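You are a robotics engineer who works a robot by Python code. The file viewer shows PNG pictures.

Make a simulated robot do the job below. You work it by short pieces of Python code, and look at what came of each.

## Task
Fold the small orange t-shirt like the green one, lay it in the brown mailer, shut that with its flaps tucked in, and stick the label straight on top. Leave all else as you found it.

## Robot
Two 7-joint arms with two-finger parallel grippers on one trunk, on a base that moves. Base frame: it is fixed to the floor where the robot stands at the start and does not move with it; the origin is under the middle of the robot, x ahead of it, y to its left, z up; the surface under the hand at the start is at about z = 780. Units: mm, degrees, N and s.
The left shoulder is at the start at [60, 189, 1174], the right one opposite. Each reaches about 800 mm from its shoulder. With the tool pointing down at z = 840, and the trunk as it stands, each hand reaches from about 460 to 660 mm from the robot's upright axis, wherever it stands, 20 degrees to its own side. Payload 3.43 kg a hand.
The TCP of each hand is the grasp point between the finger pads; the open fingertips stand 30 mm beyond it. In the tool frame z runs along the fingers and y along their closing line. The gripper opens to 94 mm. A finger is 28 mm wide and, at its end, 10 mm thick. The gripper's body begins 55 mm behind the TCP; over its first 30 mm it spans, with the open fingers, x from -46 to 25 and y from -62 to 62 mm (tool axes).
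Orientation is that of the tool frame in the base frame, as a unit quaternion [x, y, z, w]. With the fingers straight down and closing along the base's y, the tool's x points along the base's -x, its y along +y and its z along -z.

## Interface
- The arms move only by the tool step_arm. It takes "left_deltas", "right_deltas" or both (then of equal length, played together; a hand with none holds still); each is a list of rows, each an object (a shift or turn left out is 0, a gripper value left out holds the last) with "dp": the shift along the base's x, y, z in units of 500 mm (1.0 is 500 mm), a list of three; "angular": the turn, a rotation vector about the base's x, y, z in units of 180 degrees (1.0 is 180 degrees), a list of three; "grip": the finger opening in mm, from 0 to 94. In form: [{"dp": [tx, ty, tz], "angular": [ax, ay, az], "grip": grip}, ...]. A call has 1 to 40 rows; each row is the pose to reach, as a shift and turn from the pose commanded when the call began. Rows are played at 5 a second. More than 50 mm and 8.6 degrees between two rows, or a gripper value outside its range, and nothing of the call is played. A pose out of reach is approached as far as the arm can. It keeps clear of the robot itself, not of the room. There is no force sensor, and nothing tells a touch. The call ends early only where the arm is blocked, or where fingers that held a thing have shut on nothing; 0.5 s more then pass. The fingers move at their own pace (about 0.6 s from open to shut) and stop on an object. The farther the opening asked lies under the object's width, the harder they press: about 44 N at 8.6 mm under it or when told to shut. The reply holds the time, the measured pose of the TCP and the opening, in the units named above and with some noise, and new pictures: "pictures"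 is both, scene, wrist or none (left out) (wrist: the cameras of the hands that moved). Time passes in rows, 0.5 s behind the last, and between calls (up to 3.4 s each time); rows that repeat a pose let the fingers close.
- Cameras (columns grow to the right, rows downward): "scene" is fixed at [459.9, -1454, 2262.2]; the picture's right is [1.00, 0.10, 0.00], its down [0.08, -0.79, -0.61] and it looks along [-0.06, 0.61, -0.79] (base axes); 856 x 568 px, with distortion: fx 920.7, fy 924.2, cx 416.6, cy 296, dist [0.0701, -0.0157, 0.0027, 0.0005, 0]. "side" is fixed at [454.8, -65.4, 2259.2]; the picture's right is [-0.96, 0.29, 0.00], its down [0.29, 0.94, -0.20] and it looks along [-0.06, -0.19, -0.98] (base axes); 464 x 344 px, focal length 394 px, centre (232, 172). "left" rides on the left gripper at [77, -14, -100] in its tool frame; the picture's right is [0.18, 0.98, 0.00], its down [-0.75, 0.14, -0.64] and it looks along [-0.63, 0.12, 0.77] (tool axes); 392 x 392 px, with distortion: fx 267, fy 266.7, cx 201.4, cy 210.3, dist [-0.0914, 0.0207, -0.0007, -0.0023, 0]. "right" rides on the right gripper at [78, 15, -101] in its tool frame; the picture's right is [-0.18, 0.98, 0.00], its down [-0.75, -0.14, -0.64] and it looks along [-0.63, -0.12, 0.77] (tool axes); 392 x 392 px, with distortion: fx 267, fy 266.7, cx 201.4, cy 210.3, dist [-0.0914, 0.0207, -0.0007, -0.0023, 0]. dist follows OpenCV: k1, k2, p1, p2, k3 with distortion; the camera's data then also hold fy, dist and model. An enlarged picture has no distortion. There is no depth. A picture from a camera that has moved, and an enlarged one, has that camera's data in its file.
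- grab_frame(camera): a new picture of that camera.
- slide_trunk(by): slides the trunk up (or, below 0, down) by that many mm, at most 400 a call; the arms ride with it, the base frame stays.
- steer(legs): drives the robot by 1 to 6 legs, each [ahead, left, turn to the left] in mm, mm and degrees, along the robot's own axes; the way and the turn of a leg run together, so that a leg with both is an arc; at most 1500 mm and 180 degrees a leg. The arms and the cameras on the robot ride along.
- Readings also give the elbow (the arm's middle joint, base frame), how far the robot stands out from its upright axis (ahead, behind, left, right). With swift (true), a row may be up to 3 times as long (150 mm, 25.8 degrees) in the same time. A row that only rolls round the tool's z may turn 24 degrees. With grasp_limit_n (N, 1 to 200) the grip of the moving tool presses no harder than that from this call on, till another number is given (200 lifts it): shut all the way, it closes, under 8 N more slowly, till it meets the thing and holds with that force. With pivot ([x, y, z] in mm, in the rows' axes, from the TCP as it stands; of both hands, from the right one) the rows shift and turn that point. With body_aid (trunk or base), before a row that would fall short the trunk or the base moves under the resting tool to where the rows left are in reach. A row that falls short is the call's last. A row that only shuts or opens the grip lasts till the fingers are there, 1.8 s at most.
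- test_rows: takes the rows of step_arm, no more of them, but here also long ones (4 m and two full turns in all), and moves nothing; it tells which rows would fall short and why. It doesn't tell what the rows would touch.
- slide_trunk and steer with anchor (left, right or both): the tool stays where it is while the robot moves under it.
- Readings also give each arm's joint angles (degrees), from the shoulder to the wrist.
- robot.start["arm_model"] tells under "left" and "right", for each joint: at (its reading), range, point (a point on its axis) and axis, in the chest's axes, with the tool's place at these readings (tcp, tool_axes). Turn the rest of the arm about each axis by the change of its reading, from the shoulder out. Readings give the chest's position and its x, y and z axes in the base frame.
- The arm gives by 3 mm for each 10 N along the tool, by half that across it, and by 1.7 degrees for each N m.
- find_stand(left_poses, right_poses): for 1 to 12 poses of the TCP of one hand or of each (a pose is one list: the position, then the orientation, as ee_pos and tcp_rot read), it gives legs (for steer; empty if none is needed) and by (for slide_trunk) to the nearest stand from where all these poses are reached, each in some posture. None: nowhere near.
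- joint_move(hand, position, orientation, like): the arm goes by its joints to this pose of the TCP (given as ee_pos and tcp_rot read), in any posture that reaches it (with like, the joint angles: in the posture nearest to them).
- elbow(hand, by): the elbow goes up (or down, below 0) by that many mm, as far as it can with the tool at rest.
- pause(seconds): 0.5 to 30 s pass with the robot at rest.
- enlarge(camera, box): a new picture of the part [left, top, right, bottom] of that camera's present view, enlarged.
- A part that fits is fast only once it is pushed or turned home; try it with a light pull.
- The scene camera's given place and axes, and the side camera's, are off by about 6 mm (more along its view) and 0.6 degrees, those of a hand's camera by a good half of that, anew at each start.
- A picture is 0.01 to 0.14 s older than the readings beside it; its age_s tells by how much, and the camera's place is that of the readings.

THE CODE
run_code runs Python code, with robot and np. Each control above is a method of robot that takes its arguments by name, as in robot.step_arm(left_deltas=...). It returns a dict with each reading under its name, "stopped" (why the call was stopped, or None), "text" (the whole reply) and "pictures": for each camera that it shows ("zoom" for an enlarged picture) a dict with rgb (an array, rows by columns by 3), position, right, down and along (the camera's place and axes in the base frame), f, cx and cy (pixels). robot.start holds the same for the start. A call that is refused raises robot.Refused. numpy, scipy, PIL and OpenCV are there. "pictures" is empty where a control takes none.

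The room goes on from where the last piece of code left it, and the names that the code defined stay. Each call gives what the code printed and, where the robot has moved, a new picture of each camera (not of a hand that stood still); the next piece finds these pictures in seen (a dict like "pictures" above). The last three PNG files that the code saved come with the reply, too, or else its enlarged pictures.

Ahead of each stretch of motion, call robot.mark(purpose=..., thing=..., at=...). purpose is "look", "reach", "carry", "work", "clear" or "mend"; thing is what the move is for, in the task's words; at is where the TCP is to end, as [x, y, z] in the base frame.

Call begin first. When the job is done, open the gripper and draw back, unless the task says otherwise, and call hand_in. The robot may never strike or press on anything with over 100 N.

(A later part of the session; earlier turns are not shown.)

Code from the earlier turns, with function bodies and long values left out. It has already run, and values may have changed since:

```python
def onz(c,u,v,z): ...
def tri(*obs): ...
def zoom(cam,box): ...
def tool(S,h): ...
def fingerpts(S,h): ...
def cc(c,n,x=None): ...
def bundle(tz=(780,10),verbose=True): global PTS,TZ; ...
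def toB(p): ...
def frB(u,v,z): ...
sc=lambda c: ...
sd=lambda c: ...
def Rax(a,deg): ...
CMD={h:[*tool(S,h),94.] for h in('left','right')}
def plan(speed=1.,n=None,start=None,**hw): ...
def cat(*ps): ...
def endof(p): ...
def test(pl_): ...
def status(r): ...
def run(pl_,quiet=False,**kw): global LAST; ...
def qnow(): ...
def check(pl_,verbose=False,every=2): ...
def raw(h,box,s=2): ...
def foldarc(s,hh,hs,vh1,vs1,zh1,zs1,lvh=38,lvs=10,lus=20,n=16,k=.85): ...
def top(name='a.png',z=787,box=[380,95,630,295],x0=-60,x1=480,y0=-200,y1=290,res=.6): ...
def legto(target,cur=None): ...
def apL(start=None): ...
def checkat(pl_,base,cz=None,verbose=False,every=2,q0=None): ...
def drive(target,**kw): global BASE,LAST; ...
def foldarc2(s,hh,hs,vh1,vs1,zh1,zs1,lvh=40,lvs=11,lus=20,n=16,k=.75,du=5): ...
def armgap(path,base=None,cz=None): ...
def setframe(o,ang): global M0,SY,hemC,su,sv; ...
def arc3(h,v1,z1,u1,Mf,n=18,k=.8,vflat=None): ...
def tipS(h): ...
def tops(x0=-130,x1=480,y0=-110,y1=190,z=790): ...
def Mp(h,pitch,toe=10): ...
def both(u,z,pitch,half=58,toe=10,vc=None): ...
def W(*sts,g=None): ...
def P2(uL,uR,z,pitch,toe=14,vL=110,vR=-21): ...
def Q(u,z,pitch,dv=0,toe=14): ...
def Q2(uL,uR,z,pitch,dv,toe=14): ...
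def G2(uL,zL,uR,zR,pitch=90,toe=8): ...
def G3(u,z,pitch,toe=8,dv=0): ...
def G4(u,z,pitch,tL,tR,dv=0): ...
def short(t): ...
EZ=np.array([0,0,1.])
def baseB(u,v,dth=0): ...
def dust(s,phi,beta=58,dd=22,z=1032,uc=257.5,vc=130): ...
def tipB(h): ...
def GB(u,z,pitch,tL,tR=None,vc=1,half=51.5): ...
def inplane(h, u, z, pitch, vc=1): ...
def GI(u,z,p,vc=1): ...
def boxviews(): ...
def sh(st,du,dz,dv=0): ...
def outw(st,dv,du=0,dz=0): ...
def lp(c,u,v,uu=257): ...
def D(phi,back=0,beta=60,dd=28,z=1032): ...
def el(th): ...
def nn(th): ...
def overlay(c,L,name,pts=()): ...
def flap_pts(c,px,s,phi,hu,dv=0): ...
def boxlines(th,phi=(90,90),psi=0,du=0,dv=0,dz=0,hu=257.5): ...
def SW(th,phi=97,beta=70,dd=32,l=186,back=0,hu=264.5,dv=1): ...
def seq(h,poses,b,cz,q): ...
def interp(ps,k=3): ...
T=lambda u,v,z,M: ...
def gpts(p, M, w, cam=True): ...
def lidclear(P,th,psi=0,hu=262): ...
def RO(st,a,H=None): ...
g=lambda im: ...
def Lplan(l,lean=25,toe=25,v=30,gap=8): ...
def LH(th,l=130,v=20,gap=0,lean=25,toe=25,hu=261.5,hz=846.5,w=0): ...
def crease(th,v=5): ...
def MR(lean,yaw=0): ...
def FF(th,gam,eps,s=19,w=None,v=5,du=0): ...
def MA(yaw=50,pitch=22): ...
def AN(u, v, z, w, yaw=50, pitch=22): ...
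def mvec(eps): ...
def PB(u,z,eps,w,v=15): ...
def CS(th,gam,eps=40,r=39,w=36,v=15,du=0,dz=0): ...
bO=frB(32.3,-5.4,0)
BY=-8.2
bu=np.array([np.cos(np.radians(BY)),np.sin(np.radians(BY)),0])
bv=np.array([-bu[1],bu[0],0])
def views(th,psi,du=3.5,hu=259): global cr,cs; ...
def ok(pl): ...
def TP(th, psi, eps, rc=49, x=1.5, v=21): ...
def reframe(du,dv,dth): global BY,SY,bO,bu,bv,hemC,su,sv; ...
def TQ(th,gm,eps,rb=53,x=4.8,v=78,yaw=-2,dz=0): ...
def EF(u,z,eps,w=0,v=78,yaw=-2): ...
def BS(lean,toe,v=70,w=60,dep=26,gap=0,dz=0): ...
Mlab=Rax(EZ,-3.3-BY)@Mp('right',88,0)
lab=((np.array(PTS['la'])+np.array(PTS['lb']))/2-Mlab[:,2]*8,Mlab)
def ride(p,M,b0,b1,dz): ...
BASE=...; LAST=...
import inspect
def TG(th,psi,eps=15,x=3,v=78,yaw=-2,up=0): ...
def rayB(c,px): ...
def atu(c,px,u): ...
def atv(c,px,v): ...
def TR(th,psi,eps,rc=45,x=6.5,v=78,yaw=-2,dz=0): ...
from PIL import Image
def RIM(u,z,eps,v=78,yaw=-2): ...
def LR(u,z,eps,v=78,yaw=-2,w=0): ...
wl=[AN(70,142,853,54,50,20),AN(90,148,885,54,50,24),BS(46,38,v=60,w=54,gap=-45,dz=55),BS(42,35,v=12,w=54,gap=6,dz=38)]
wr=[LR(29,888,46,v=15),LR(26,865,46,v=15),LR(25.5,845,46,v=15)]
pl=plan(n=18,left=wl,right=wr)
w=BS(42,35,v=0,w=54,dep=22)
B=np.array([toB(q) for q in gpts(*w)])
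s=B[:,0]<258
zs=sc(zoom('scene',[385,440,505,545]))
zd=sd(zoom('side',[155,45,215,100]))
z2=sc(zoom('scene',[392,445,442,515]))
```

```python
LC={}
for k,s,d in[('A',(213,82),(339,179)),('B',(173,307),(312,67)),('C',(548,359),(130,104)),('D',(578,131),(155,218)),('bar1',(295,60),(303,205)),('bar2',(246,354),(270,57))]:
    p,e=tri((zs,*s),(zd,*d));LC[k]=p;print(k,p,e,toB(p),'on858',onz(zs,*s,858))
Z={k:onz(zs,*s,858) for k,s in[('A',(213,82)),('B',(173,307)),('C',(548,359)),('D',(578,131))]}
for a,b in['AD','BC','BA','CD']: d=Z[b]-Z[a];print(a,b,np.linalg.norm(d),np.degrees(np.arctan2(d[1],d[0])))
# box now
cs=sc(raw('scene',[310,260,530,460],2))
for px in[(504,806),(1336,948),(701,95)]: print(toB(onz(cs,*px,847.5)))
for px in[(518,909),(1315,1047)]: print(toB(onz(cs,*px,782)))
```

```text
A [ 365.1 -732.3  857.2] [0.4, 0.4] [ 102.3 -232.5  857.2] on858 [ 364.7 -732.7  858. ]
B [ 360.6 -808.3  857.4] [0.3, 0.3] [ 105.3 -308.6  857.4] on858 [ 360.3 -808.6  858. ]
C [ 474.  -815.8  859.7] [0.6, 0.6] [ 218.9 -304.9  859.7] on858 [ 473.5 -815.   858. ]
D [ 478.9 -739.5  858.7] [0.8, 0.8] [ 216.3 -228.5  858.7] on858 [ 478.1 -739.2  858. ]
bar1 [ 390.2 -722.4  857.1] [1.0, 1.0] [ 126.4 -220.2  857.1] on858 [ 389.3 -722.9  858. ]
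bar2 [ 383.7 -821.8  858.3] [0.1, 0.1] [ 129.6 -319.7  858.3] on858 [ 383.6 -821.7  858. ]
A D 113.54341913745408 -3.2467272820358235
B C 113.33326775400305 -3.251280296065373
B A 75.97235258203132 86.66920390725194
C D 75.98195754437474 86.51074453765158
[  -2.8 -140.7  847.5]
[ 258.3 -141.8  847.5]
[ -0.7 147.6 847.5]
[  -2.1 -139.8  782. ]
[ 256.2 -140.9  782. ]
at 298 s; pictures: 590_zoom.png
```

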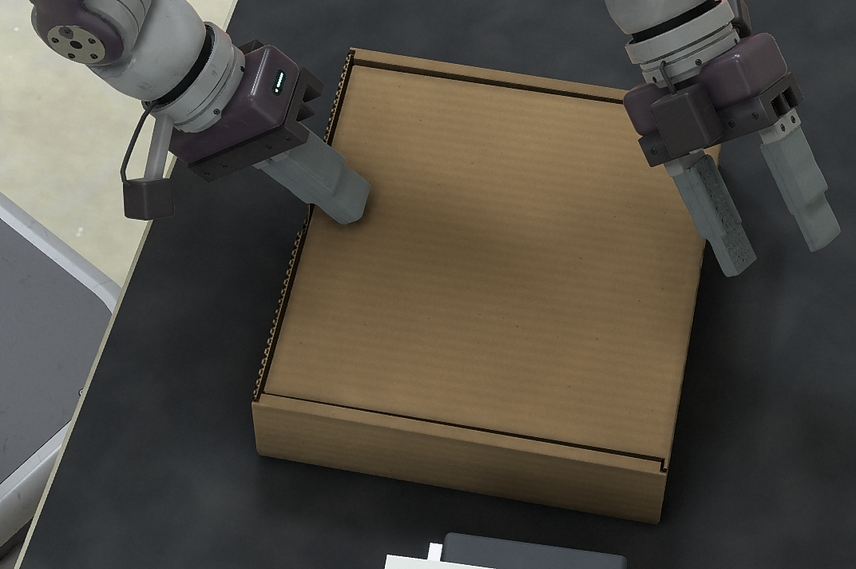

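```python
reframe(-1.7,3.4,-0.3);print(bO,BY)
LY=-3.27;lu=np.array([np.cos(np.radians(LY)),np.sin(np.radians(LY)),0]);lv=np.array([-lu[1],lu[0],0])
L0=(Z['A']+Z['B'])/2
def LAB(d,z=858,w=30,eps=0,s=0,dy=0):
    M=Rax(EZ,LY-BY+dy)@MR(90-eps);p=L0+lu*d+lv*s;p[2]=z;return [p-30*M[:,2],M,w]
wr=[LR(22,862,45,v=8),LR(15,905,36,v=-50,w=8),LAB(-62,900,22,16,s=75),LAB(-42,868,30,4,s=12),LAB(-25,858,30,0)]
wl=[BS(42,35,v=4,w=54,gap=8,dz=14,dep=22),BS(42,35,v=0,w=54,gap=6,dz=0,dep=20)]
pl=plan(n=24,left=wl,right=wr)
print(check(pl,verbose=False),short(test(pl)))
def boxgap(G):
    B=np.array([toB(q) for q in G]);d=np.maximum.reduce([-B[:,0],B[:,0]-260,abs(B[:,1])-144,B[:,2]-848]);return round(d.min(),1),round(B[:,2].min()-782)
print([boxgap(gpts(*q)) for q in pl['right']])
print([boxgap(gpts(*q))[0] for q in pl['left']])
p2=plan(start=endof(pl),right=[LAB(20,858,30,0),LAB(20,875,0,0),LAB(-30,885,0,0)])
print(short(test(cat(plan(right=wr),p2))))
print(seq('right',[q[:2] for q in pl['right'][::2]+p2['right'][::2]],BASE,LAST['chest position'][2],qnow()['right']))
```

```text
[ 284.7 -487.4    0. ] -5.921740397918938
{'e': 0, 'plate': 146, 'arms': 125, 'lid': -50} every row is in reach
[(np.float64(-1.2), 65), (np.float64(6.9), 73), (np.float64(17.9), 84), (np.float64(30.6), 97), (np.float64(41.9), 108), (np.float64(50.0), 116), (np.float64(52.8), 119), (np.float64(52.4), 118), (np.float64(51.5), 117), (np.float64(50.0), 116), (np.float64(48.1), 113), (np.float64(45.8), 108), (np.float64(43.1), 103), (np.float64(40.1), 97), (np.float64(36.8), 91), (np.float64(37.8), 84), (np.float64(48.2), 77), (np.float64(43.4), 67), (np.float64(53.4), 55), (np.float64(66.1), 42), (np.float64(77.2), 31), (np.float64(84.4), 21), (np.float64(87.8), 16), (np.float64(88.9), 14)]
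[np.float64(24.8), np.float64(24.8), np.float64(24.8), np.float64(23.9), np.float64(22.3), np.float64(20.6), np.float64(19.1), np.float64(18.8), np.float64(17.9), np.float64(16.3), np.float64(14.6), np.float64(13.0), np.float64(11.4), np.float64(9.7), np.float64(8.1), np.float64(7.1), np.float64(6.8), np.float64(6.4), np.float64(6.0), np.float64(5.6), np.float64(5.1), np.float64(4.8), np.float64(4.5), np.float64(4.4)]
right hand would fall short: row 13 (row 13: the arm is stretched; short by 19.0 mm and 0.0 degrees; another posture of the arm reaches the last pose; with body_aid the robot looks for a place from which the rows are in reach)
([(0, 147, 6, -27), (0, 146, 5, -29), (0, 151, -1, -35), (0, 160, -7, -40), (0, 172, -15, -46), (0, 187, -22, -50), (0, 204, -29, -54), (0, 217, -36, -58), (0, 229, -41, -61), (0, 241, -44, -64), (0, 249, -46, -66), (0, 248, -47, -64), (0, 244, -48, -60), (0, 250, -48, -56), (0, 259, -46, -67)], array([  8. ,  93.7,  17.6,  37.9, -45.5, -67.3, -68.5]))
at 298 s; pictures: scene, side
```

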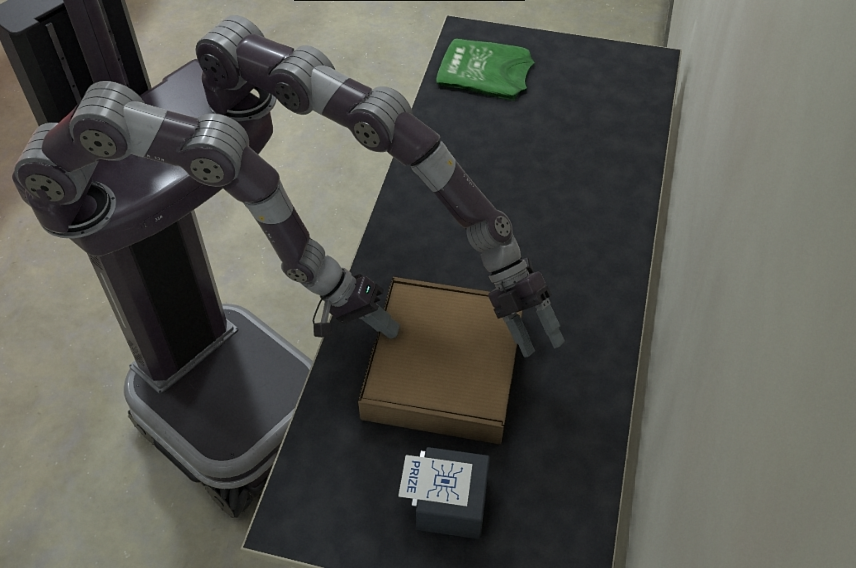

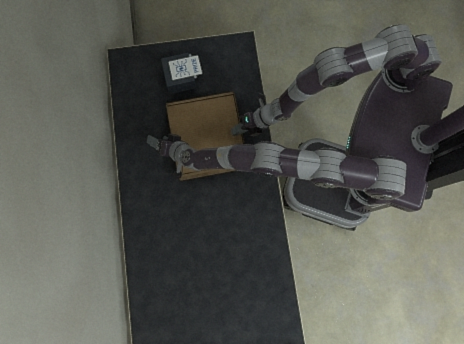

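```python
wr=[LR(22,864,45,v=8),LR(18,905,36,v=-55,w=8),LAB(-52,926,22,14,s=75),LAB(-32,928,30,0,s=0)]
pl=plan(n=18,left=wl,right=wr)
print(check(pl),[boxgap(gpts(*q))[0] for q in pl['right']])
if ok(pl):
    robot.mark(purpose='reach',thing='label',at=list(map(float,wr[-1][0])))
    r=run(pl)
    cs=sc(raw('scene',[310,260,580,480],2));overlay(cs,boxlines(0,(89,89),90,hu=257.5),'c.png',list(fingerpts(LAST,'left')))
```

```text
{'e': 0, 'plate': 146, 'arms': 125, 'lid': -50} [np.float64(-0.2), np.float64(10.6), np.float64(24.1), np.float64(38.6), np.float64(49.3), np.float64(53.0), np.float64(54.0), np.float64(54.9), np.float64(55.7), np.float64(56.3), np.float64(55.7), np.float64(50.3), np.float64(44.9), np.float64(63.3), np.float64(66.3), np.float64(76.9), np.float64(86.2), np.float64(89.2)]
left pos [ 575.4 -513.1  879.7] meas-cmd [ 0.7 -1.4  0.9] rot 0.1 w 54.1 q [8.7, 93.8, -5.8, 43.4, -86.4, -19.2, 13.2]
right pos [ 299.9 -766.4  928.4] meas-cmd [-0.7  0.7  0.4] rot 0.3 w 29.0 q [8.1, 77.4, 32.3, 40.7, -45.5, -68.4, -69.4]
t 302.5 chest [-166.0, -248.0, 1198.5] base [-168.3, -246.2, -36.4] stopped None
at 303 s; pictures: scene, right, left, side, c.png
```

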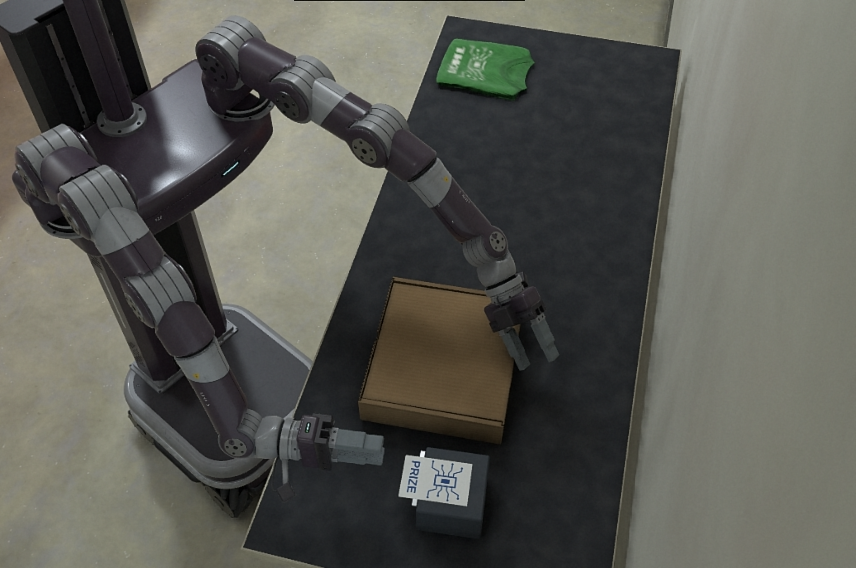

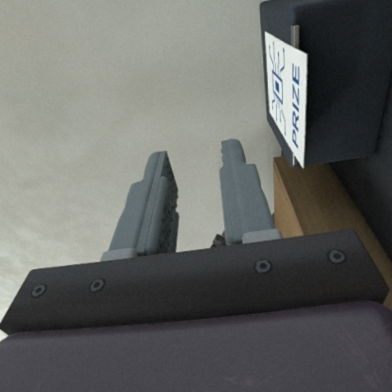

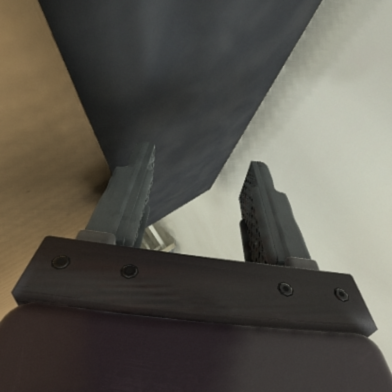

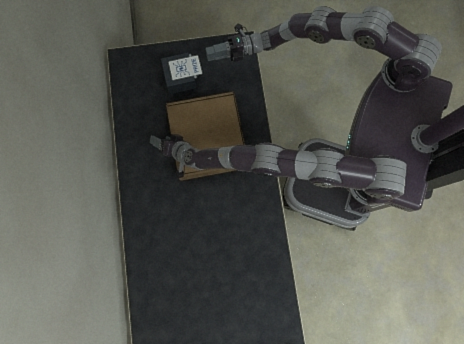

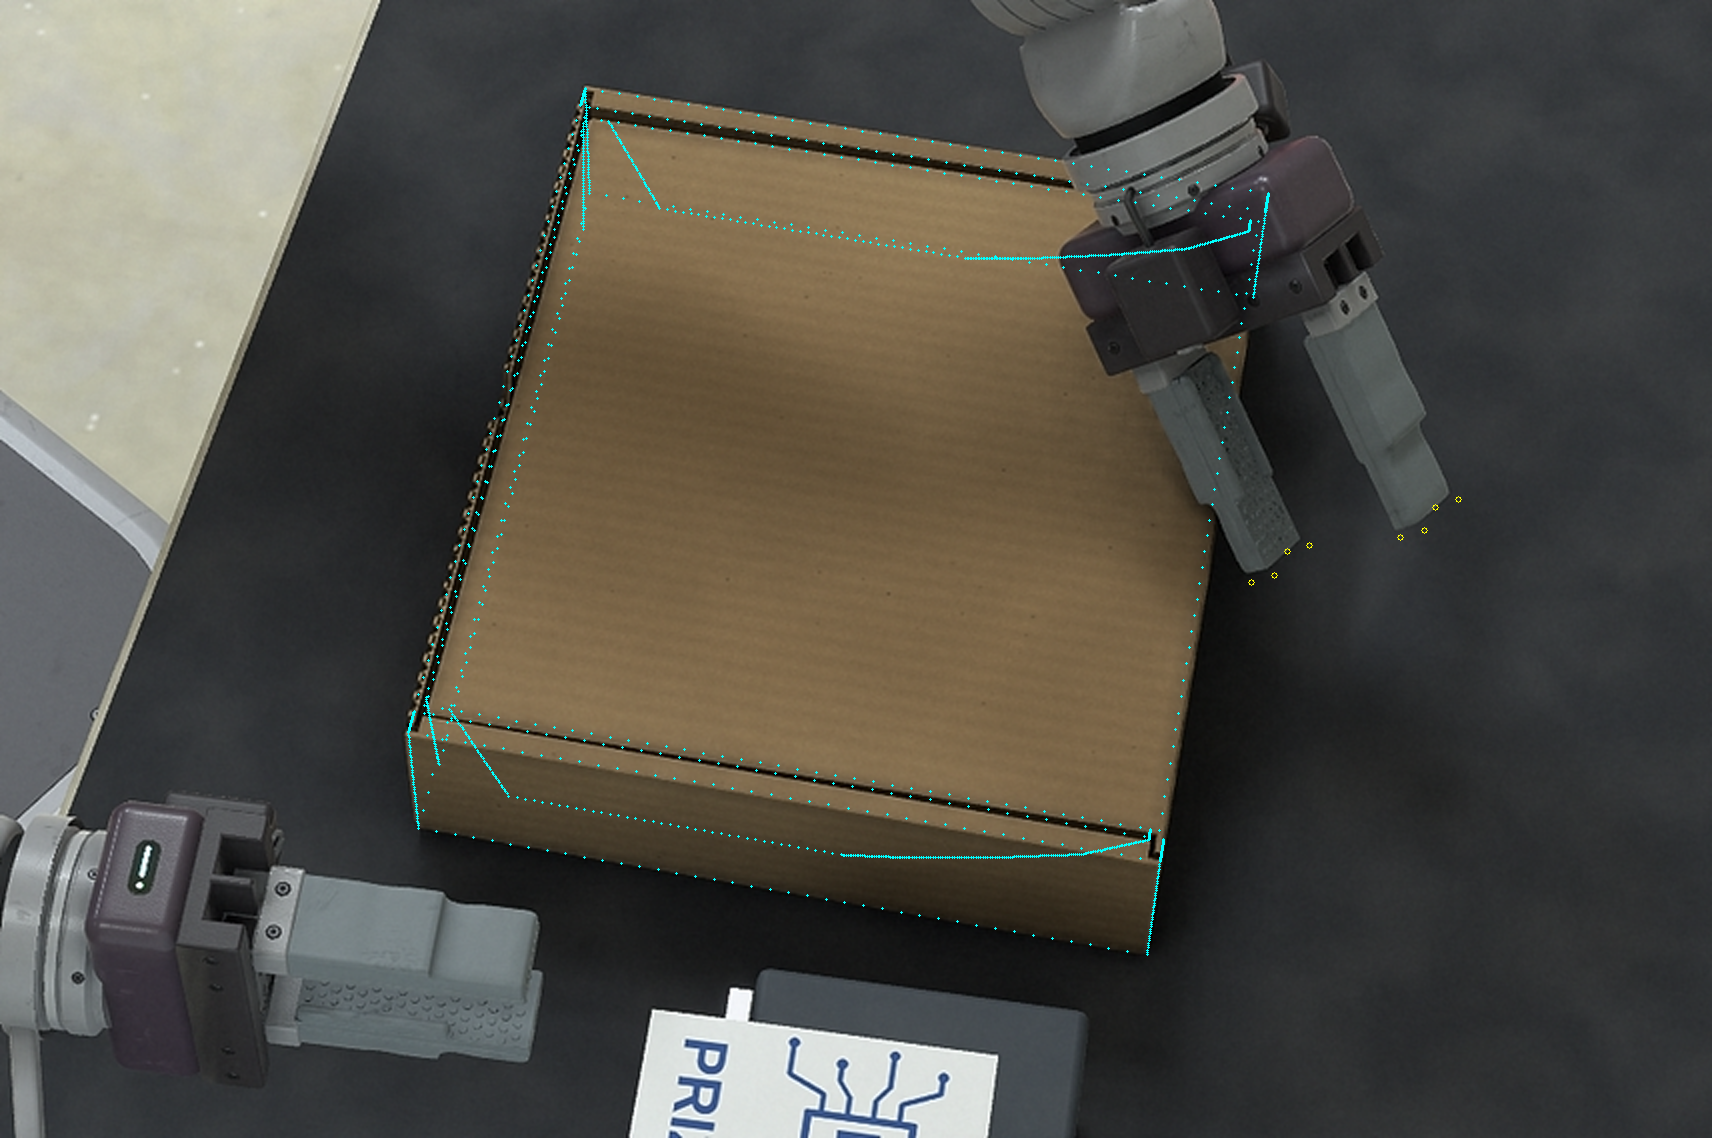

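```python
c0=frB(263+6,0,848);p0,M0=CMD['left'][0].copy(),CMD['left'][1].copy()
def DR(d,dv,a,dz=0,w=54):
    Q=Rax(EZ,a);return [c0-bu*d+bv*dv+EZ*dz+Q@(p0-c0),Q@M0,w]
def LP(u,v,z,yaw=42,eps=42,w=0):
    # left lower fingertip rim at box point
    M=MA(yaw,eps);t=M[:,2];m=M[:,1]*np.sign(M[2,1])
    F=frB(u,v,z+2.5)+t*2.5+m*(7.5+w/2);return [F-30*t,M,w]
wl=[DR(10,0,0),DR(35,-2,-1.5),DR(62,-5,-3)]
pl=plan(n=14,left=wl)
wl2=[DR(55,-3,-3,14),DR(58,12,-3,65,30),LP(150,45,848+125)]
p2=plan(n=10,start=endof(pl),left=wl2)
print(check(cat(pl,p2)));print(seq('left',[q[:2] for q in cat(pl,p2)['left'][::3]],BASE,LAST['chest position'][2],qnow()['left']))
if ok(cat(pl,p2)):
    robot.mark(purpose='mend',thing='brown mailer',at=list(map(float,wl[-1][0])))
    r=run(pl)
    if not r['stopped']:
        robot.mark(purpose='clear',thing='brown mailer',at=list(map(float,wl2[-1][0])))
        r=run(p2)
    cs=sc(raw('scene',[290,250,560,470],2));Image.fromarray(cs['rgb']).save('c.png')
```

```text
{'e': 0, 'plate': 253, 'arms': 254, 'lid': -48}
([(0, 302, -88, -19), (0, 299, -76, -19), (0, 293, -67, -21), (0, 287, -61, -22), (0, 281, -57, -24), (0, 287, -60, -23), (0, 294, -60, -22), (0, 266, -44, -20)], array([  5.9,  28.8,  46.5,  72.4, -44. , -19.9, -55.9]))
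left pos [ 514.1 -511.9  881.2] meas-cmd [ 1.4 -0.5  2.4] rot 0.5 w 53.8 q [6.3, 72.5, 18.4, 54.4, -52.8, -24.5, -23.2]
right pos [ 300.3 -766.7  928.4] meas-cmd [-0.3  0.4  0.4] rot 0.3 w 29.0 q [8.1, 77.4, 32.2, 40.6, -45.5, -68.3, -69.3]
t 305.5 chest [-165.8, -248.1, 1198.5] base [-168.3, -246.2, -36.4] stopped None
left pos [ 427.2 -448.   999.9] meas-cmd [-1.  -1.4  0.4] rot 0.3 w 0.0 q [4.8, 27.9, 41.0, 84.0, -32.1, -22.8, -71.1]
right pos [ 300.2 -766.8  928.4] meas-cmd [-0.4  0.3  0.4] rot 0.2 w 29.0 q [8.1, 77.5, 32.1, 40.6, -45.5, -68.3, -69.2]
t 308.1 chest [-166.3, -248.2, 1198.5] base [-168.3, -246.2, -36.4] stopped None
at 308 s; pictures: scene, left, side, c.png
```

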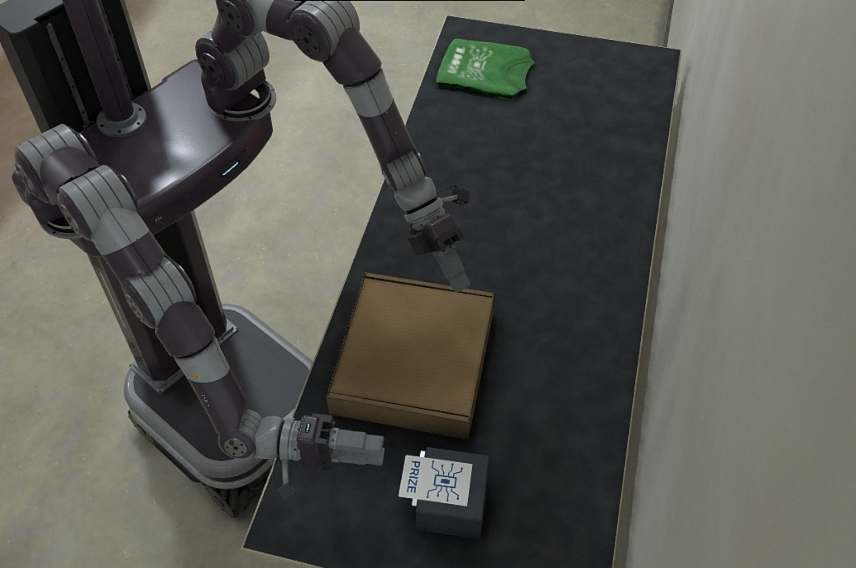

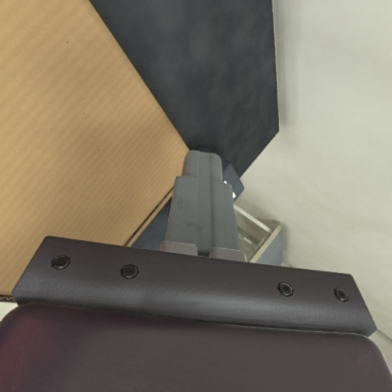

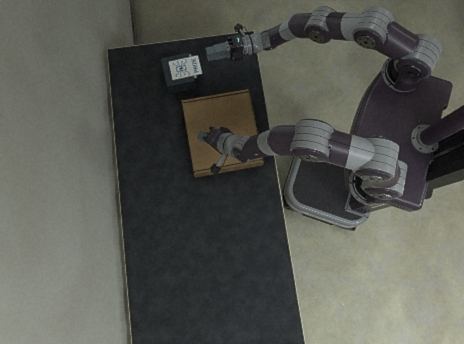

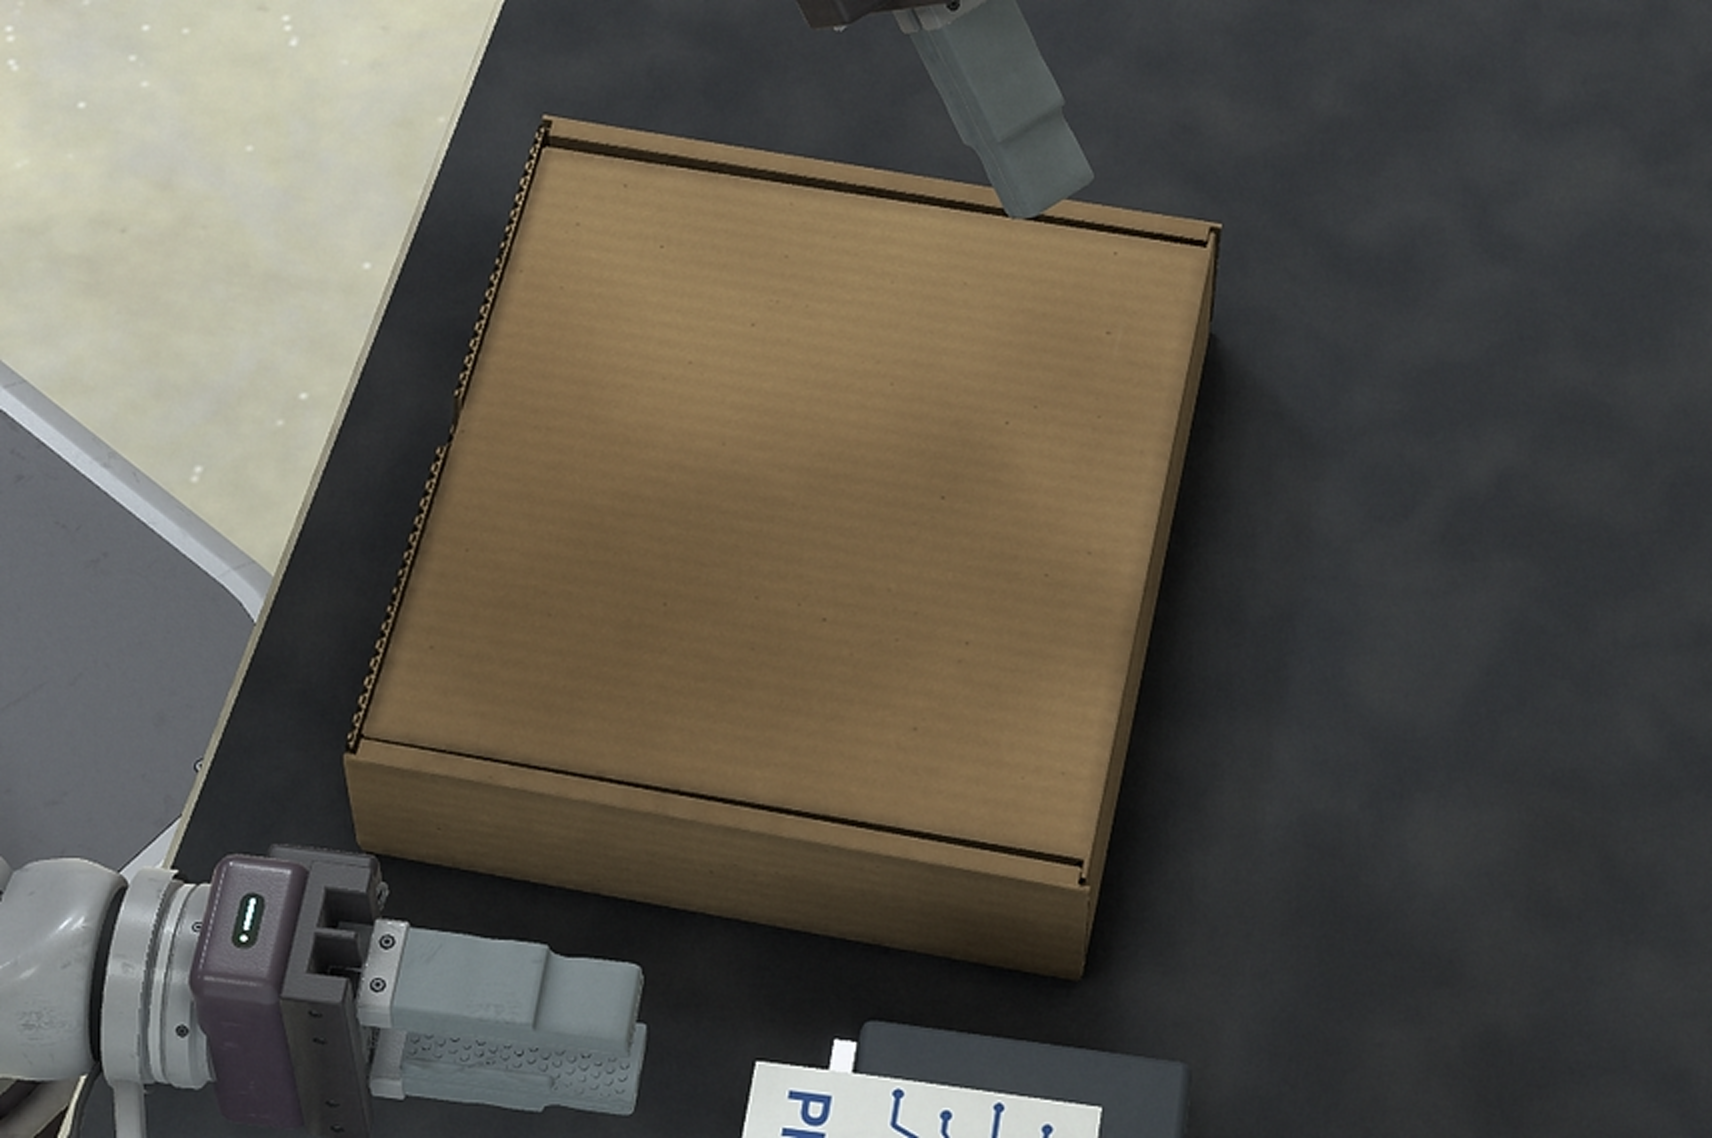

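```python
K=[onz(cs,*px,847.5) for px in[(344,755),(1090,887),(1222,225),(544,115)]]
print([toB(k) for k in K]);cen=np.mean(K,0);print('centre',cen)
ang=np.degrees([np.arctan2(*(K[1]-K[0])[1::-1]),np.arctan2(*(K[2]-K[3])[1::-1]),np.arctan2(*(K[3]-K[0])[1::-1])-np.pi/2,np.arctan2(*(K[2]-K[1])[1::-1])-np.pi/2]);print(ang)
cB=toB(cen);dth=ang.mean()-BY
reframe(cB[0]-129.75*np.cos(np.radians(dth)),cB[1]-129.75*np.sin(np.radians(dth)),dth);print(bO,BY)
cr=cc(raw('right',[200,0,392,192]),'right')
LL4=[[Z['A'],Z['B'],Z['C'],Z['D'],Z['A']],[LC['bar1'],LC['bar2']]]
overlay(cr,LL4,'a.png',fingerpts(LAST,'right'))
```

```text
[array([ -59.3, -143.6,  847.5]), array([ 200.8, -145.1,  847.5]), array([203.7, 142. , 847.5]), array([-56.4, 144.6, 847.5])]
centre [ 356.4 -495.4  847.5]
[-6.3 -6.5 -6.5 -6.5]
[ 227.5 -480.8    0. ] -6.43960464154155
at 308 s; pictures: a.png
```

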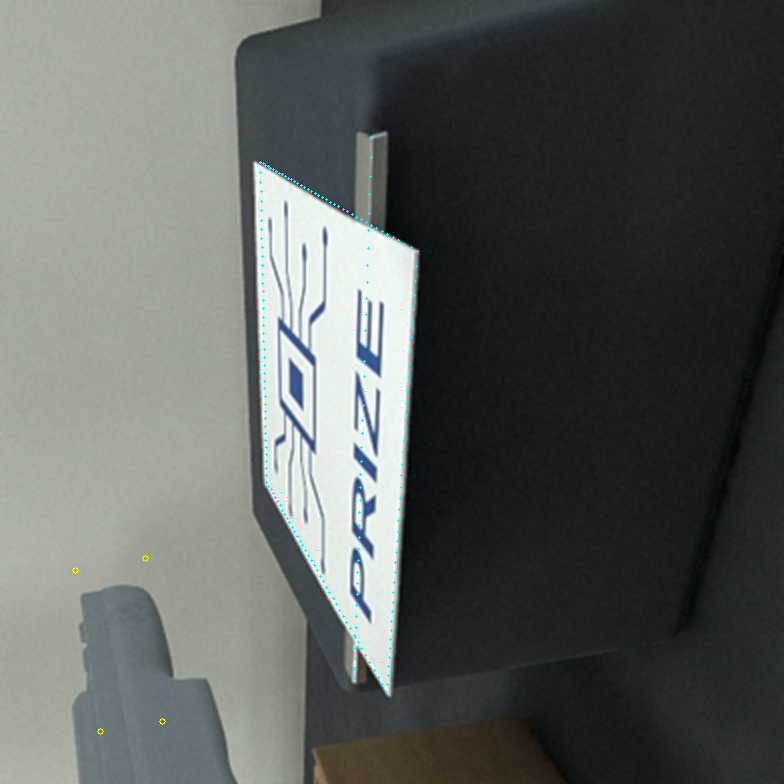

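```python
robot.mark(purpose='reach',thing='label',at=list(map(float,LAB(-32,858)[0])))
z0=LAST['chest position'][2]
r=robot.slide_trunk(by=-70);LAST=r
for h in CMD: CMD[h][0]=CMD[h][0]+EZ*(r['chest position'][2]-z0)
status(r)
cr=cc(raw('right',[80,0,320,240]),'right')
overlay(cr,LL4,'a.png',fingerpts(LAST,'right'))
print(short(test(plan(right=[LAB(20,858)]))))
```

```text
left pos [ 427.6 -447.   929.7] meas-cmd [-0.6 -0.4 -1.3] rot 0.3 w 0.0 q [4.9, 27.3, 42.6, 82.8, -32.6, -22.7, -70.7]
right pos [ 299.9 -766.8  858.7] meas-cmd [-0.7  0.3 -0.8] rot 0.2 w 29.0 q [8.1, 77.8, 32.0, 40.3, -45.5, -68.2, -69.2]
t 309.5 chest [-166.4, -248.1, 1130.0] base [-168.3, -246.2, -36.4] stopped None
every row is in reach
at 310 s; pictures: scene, right, left, side, a.png
```

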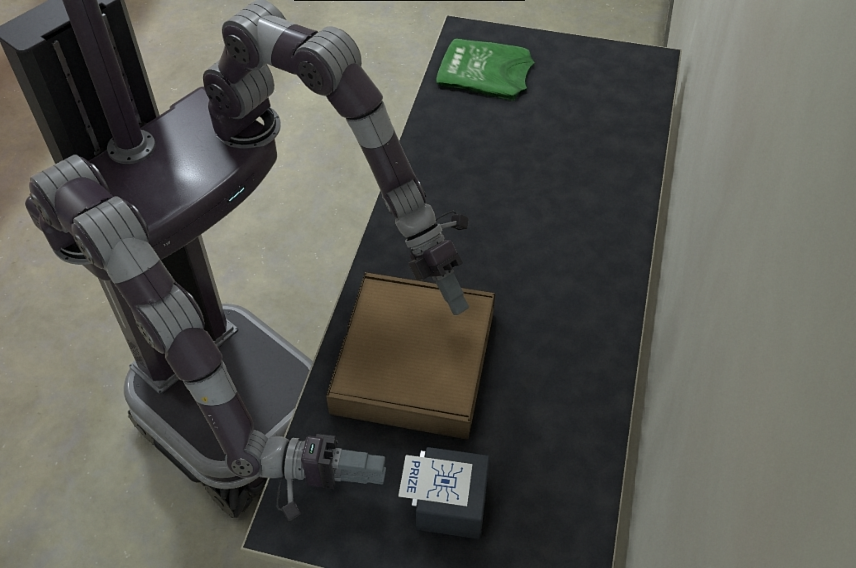

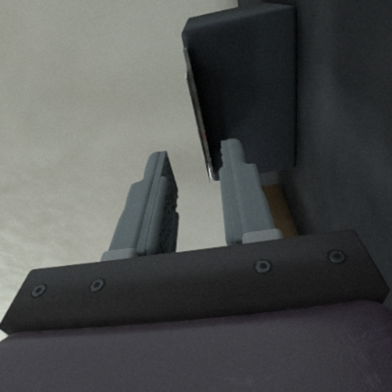

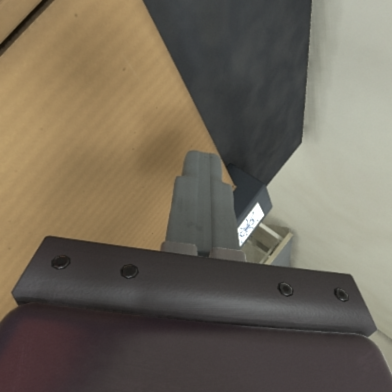

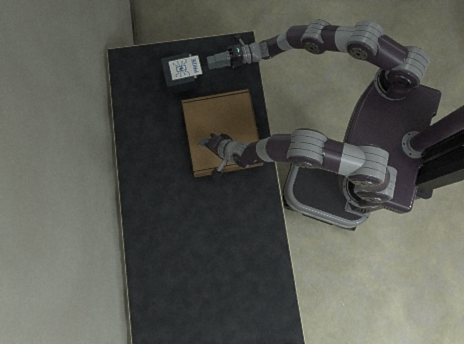

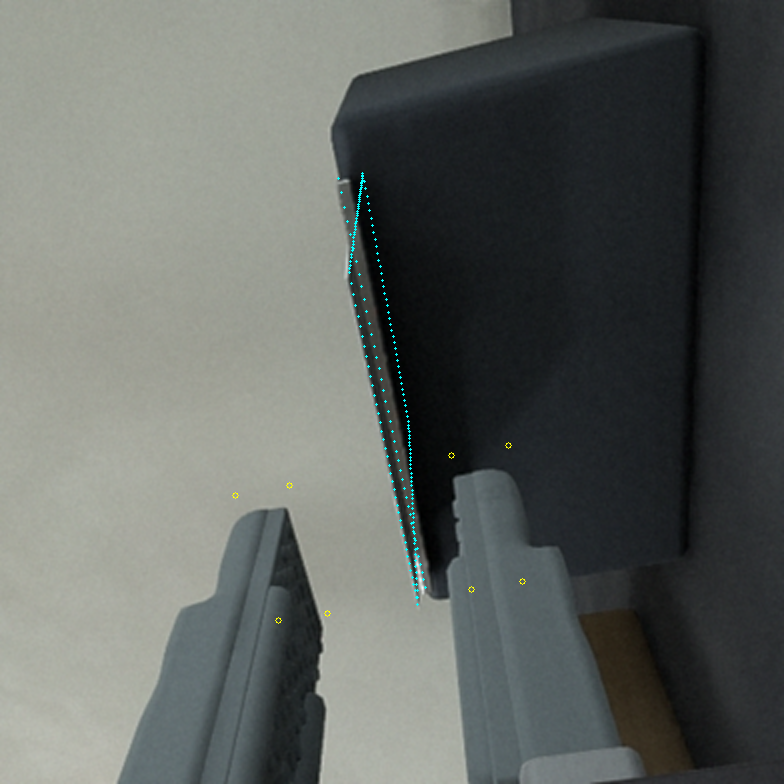

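```python
for h in CMD: CMD[h][0]=CMD[h][0]-EZ*1.3
wr=[LAB(-5,857.8,24),LAB(18.5,857.8,18)]
pl=plan(n=7,right=wr)
pl['right']+= [tuple(LAB(18.5,857.8,0))]*2
if ok(pl):
    robot.mark(purpose='reach',thing='label',at=list(map(float,wr[-1][0])))
    r=run(pl)
    cr=cc(raw('right',[80,0,320,240]),'right');overlay(cr,LL4,'a.png',fingerpts(LAST,'right'))
    zs=sc(zoom('scene',[365,430,505,545]));overlay(zs,LL4,'c.png',fingerpts(LAST,'right'))
```

```text
left pos [ 427.8 -447.1  929.4] meas-cmd [-0.4 -0.5 -0.3] rot 0.3 w 0.0 q [4.9, 27.4, 42.6, 82.8, -32.6, -22.7, -70.7]
right pos [ 350.4 -770.   858.3] meas-cmd [-0.6  0.   0.5] rot 0.5 w 0.3 q [4.3, 89.8, 20.2, 29.9, -45.2, -59.6, -63.3]
t 312.2 chest [-166.2, -248.1, 1130.0] base [-168.3, -246.2, -36.4] stopped None
at 312 s; pictures: scene, right, side, a.png, c.png
```

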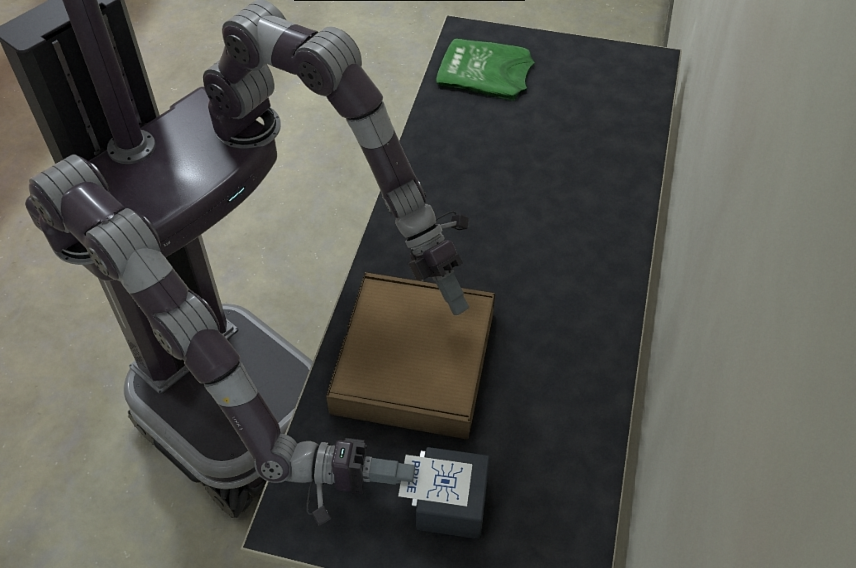

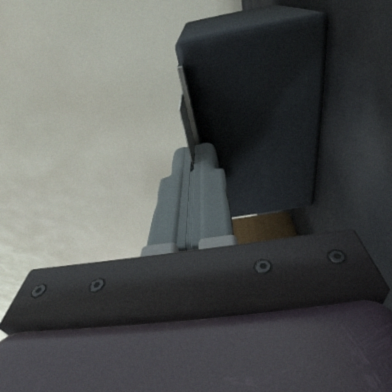

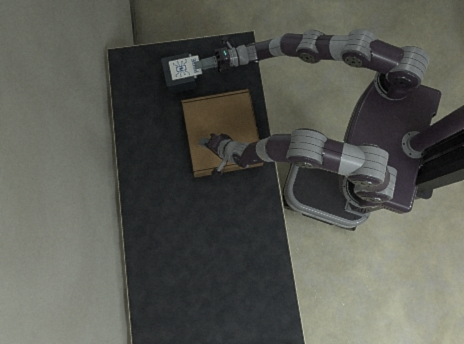

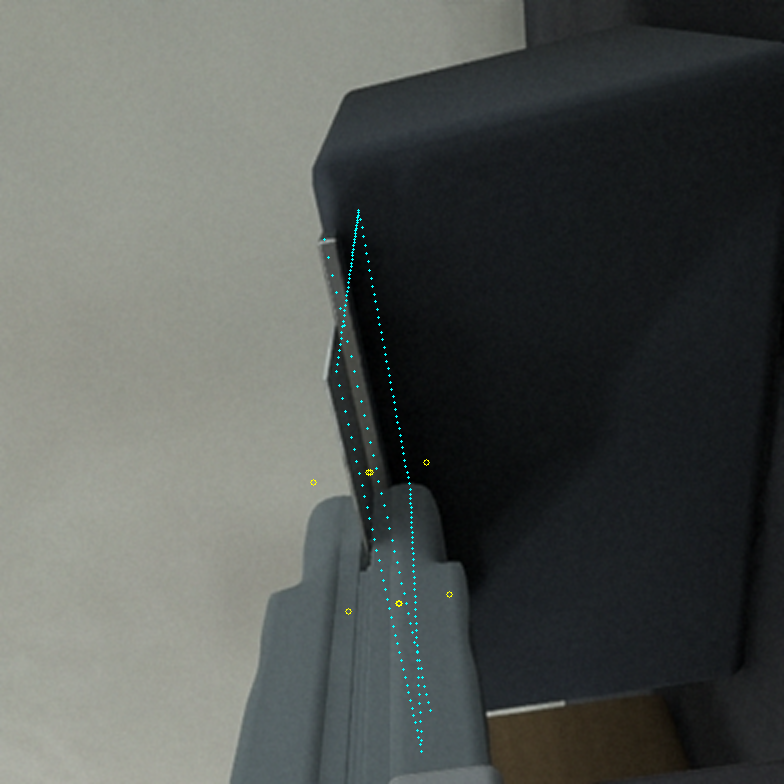

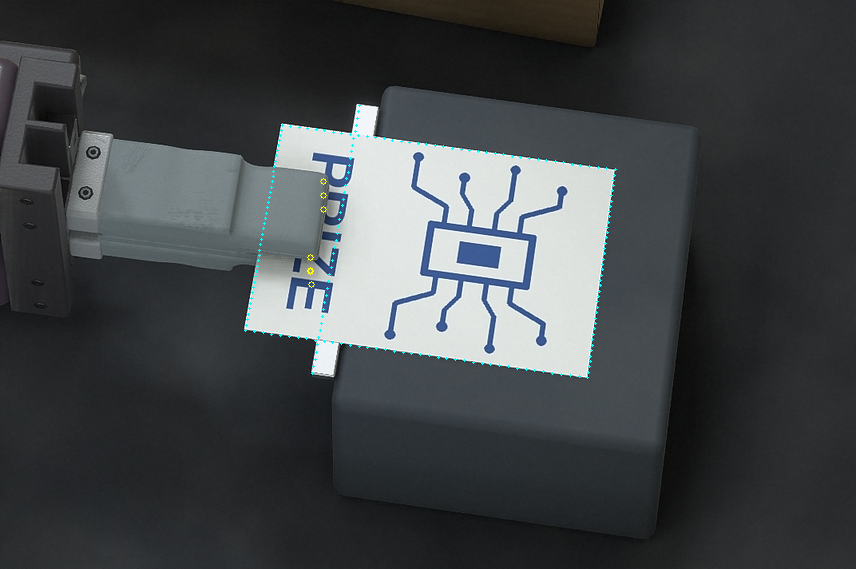

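```python
wr=[LAB(10,864,0),LAB(-10,882,0),LAB(-38,905,0,s=6)]
pl=plan(n=11,right=wr)
if ok(pl):
    robot.mark(purpose='carry',thing='label',at=list(map(float,wr[-1][0])))
    r=run(pl)
    cr=cc(raw('right',[80,0,320,240]),'right');overlay(cr,LL4,'a.png',fingerpts(LAST,'right'))
    zs=sc(zoom('scene',[345,415,505,545]));overlay(zs,LL4,'c.png',fingerpts(LAST,'right'))
    zd=sd(zoom('side',[155,40,235,100]));Image.fromarray(zd['rgb']).save('b.png')
```

```text
left pos [ 427.8 -447.3  929.3] meas-cmd [-0.4 -0.7 -0.4] rot 0.3 w 0.0 q [4.9, 27.4, 42.6, 82.7, -32.6, -22.7, -70.7]
right pos [ 294.5 -760.9  905. ] meas-cmd [-0.5 -0.1  0. ] rot 0.4 w 0.3 q [8.1, 64.8, 38.0, 49.1, -45.1, -69.3, -70.8]
t 314.9 chest [-166.2, -248.2, 1130.0] base [-168.3, -246.2, -36.4] stopped None
at 315 s; pictures: scene, right, side, a.png, c.png, b.png
```

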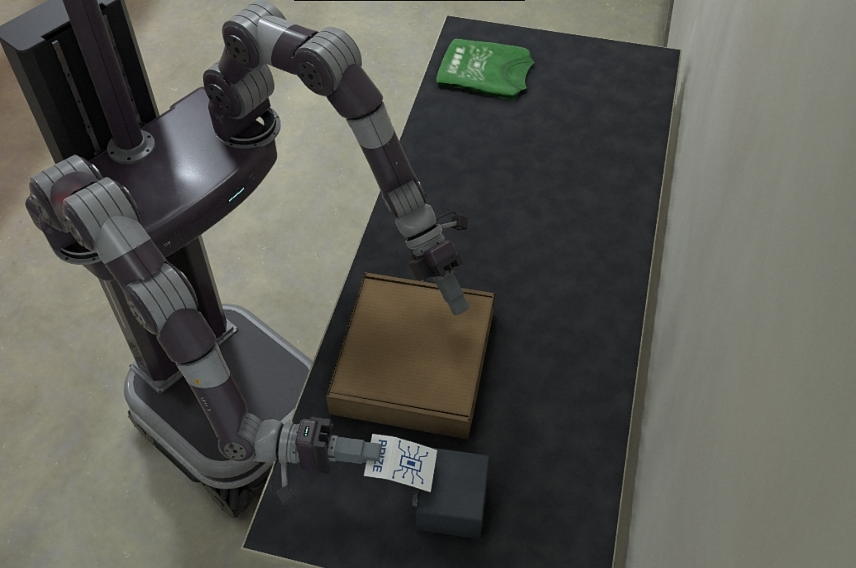

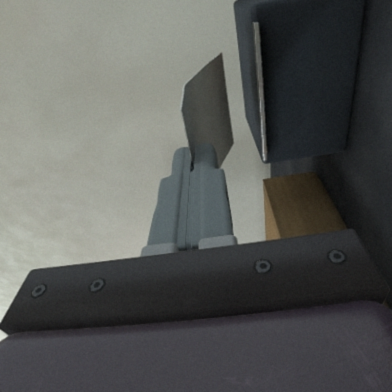

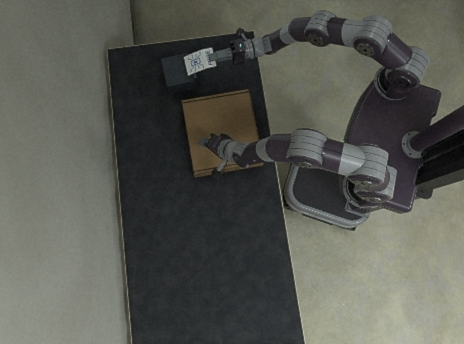

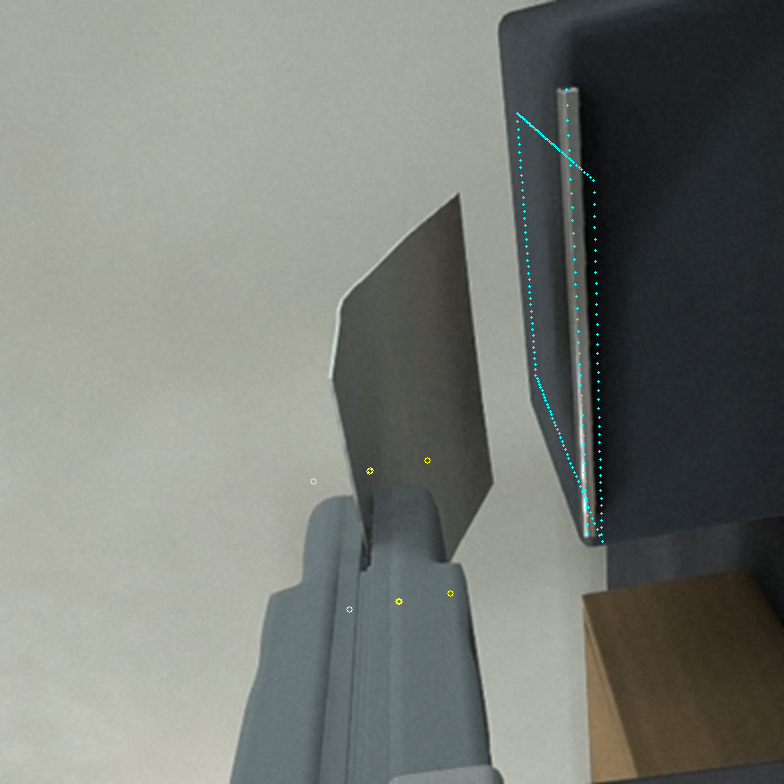

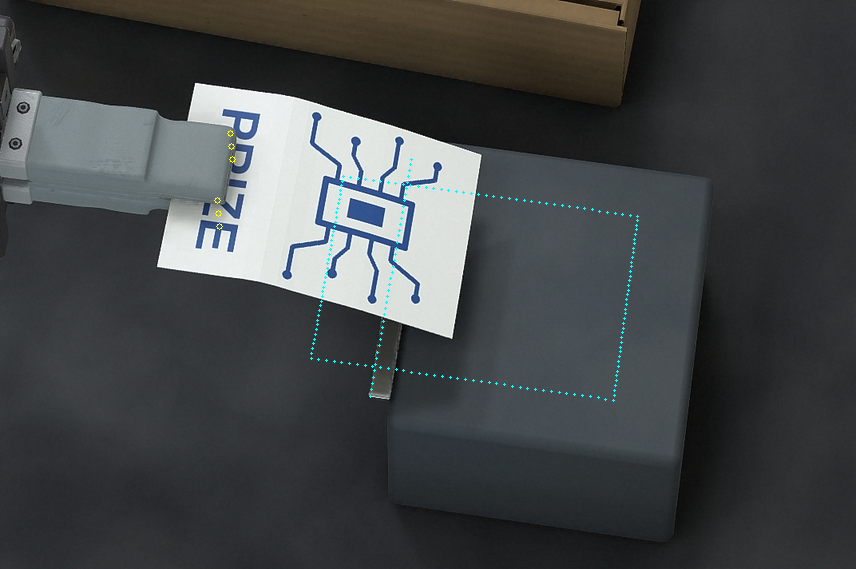

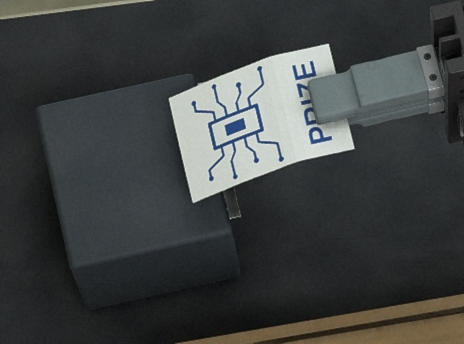

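```python
p,M=tool(LAST,'right');tip=p+30*M[:,2]
obs={'A':[(zs,195,83),(zd,355,150)],'B':[(zs,158,266),(zd,329,44),(cr,331,378)],'H+':[(zs,300,98),(zd,292,161)],'H-':[(zs,268,283),(zd,268,56),(cr,342,299)],'C':[(zs,453,338),(zd,169,97),(cr,459,193)],'D':[(zs,481,155),(zd,193,203),(cr,493,483)]}
LT={}
for k,o in obs.items():
    q,e=tri(*o);LT[k]=M.T@(q-tip);print(k,q,e,'tool',LT[k])
for a,b in[('A','B'),('D','C')]: d=LT[b]-LT[a];print(np.degrees(np.arctan2(d[2],d[0])),np.degrees(np.arctan2(d[1],d[0])))
for a,b in[('A','D'),('B','C')]: d=LT[b]-LT[a];print(np.degrees(np.arctan2(d[0],d[2])))
```

```text
A [ 308.8 -723.   904.1] [0.4, 0.4] tool [-38.6   0.7 -17.7]
B [ 304.3 -799.   905.2] [0.7, 0.1, 0.7] tool [ 37.5  -0.  -18.2]
H+ [ 349.6 -726.7  905.8] [0.9, 0.9] tool [-37.   -0.9  23.2]
H- [ 344.9 -801.7  905.4] [1.1, 0.4, 1.4] tool [38.1 -0.2 22.5]
C [ 413.4 -805.9  880. ] [0.4, 0.7, 0.9] tool [38.7 25.2 91.1]
D [ 418.  -729.7  879.5] [0.8, 0.9, 0.7] tool [-37.7  25.4  91.7]
-0.4097530105316356 -0.5988093200713857
-0.4758627335258496 -0.1463024358495001
0.4807893148520175
0.5873311708468346
at 315 s; pictures: none, as the robot has not moved
```

```python
def RT(u,z,eps,v=0,w=0,yaw=0.5):
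    M=Rax(EZ,yaw)@MR(90-eps);return [frB(u,v,z)-30*M[:,2]+mvec(eps)*w/2,M,w]
print(toB(tip))
wr=[RT(118,921,7,v=-225,yaw=2.5),RT(108,926,15,v=-110,yaw=1.3),RT(104,910,18,v=0)]
wl=[LP(182,62,893,yaw=64,eps=44)]
pl=plan(n=16,right=wr,left=wl)
print(check(pl),[boxgap(gpts(*q))[0] for q in pl['right']])
def lay(al,eps,far=184,zl=846.5,back=0):
    a=np.radians(al);e=np.radians(eps);return RT(far-73*np.cos(a)-22*np.cos(e)-back,zl+73*np.sin(a)+22*np.sin(e),eps)
wr2=[lay(35.5,18),lay(20,23,back=.5),lay(10,26,back=1),lay(0.5,28,back=1)]
p2=plan(n=12,start=endof(pl),right=wr2,left=[endof(pl)['left']])
p3=plan(n=8,start=endof(p2),right=[wr2[-1]],left=[LP(169,8,862,yaw=64,eps=44),LP(166,0,843,yaw=64,eps=44)])
print(check(cat(cat(pl,p2),p3)),[boxgap(gpts(*q))[0] for q in p2['right']],short(test(cat(cat(pl,p2),p3))))
print(seq('left',[q[:2] for q in cat(cat(pl,p2),p3)['left'][::4]],BASE,LAST['chest position'][2],qnow()['left']))
print(seq('right',[q[:2] for q in cat(cat(pl,p2),p3)['right'][::4]],BASE,LAST['chest position'][2],qnow()['right']))
from scipy.spatial.distance import cdist
print([round(cdist(gpts(*a),gpts(*b)).min()) for a,b in zip(cat(cat(pl,p2),p3)['left'],cat(cat(pl,p2),p3)['right'])])
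```

```text
[ 127.9 -269.   905. ]
{'e': 0, 'plate': 131, 'arms': 68, 'lid': 15} [np.float64(80.6), np.float64(71.2), np.float64(55.2), np.float64(56.3), np.float64(35.7), np.float64(31.0), np.float64(34.4), np.float64(37.3), np.float64(39.6), np.float64(40.3), np.float64(39.5), np.float64(37.7), np.float64(34.9), np.float64(32.0), np.float64(30.0), np.float64(29.3)]
{'e': 0, 'plate': 130, 'arms': 23, 'lid': 15} [np.float64(27.7), np.float64(23.0), np.float64(16.4), np.float64(12.8), np.float64(11.1), np.float64(9.8), np.float64(7.9), np.float64(10.3), np.float64(12.0), np.float64(6.2), np.float64(2.1), np.float64(0.6)] every row is in reach
([(0, 258, -33, -23), (0, 263, -46, -25), (0, 270, -59, -29), (0, 271, -71, -32), (0, 272, -75, -33), (0, 272, -75, -33), (0, 272, -75, -33), (0, 273, -75, -33), (0, 267, -65, -30)], array([  5.6,  40. ,  32.8,  82.5, -65. , -30.3, -58.3]))
([(0, 255, -45, -69), (0, 232, -37, -64), (0, 193, -23, -60), (0, 148, -7, -60), (0, 131, 0, -59), (0, 131, 0, -58), (0, 132, 0, -53), (0, 133, 0, -50), (0, 133, 0, -50)], array([-30.1,  37.9,  50.5,  80.1,  -0.5, -50.5, -89.8]))
[289, 281, 268, 251, 234, 215, 197, 178, 160, 143, 126, 110, 95, 83, 77, 75, 75, 75, 75, 76, 78, 81, 83, 84, 86, 87, 89, 89, 87, 81, 72, 64, 54, 44, 38, 36]
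at 315 s; pictures: scene, side
```

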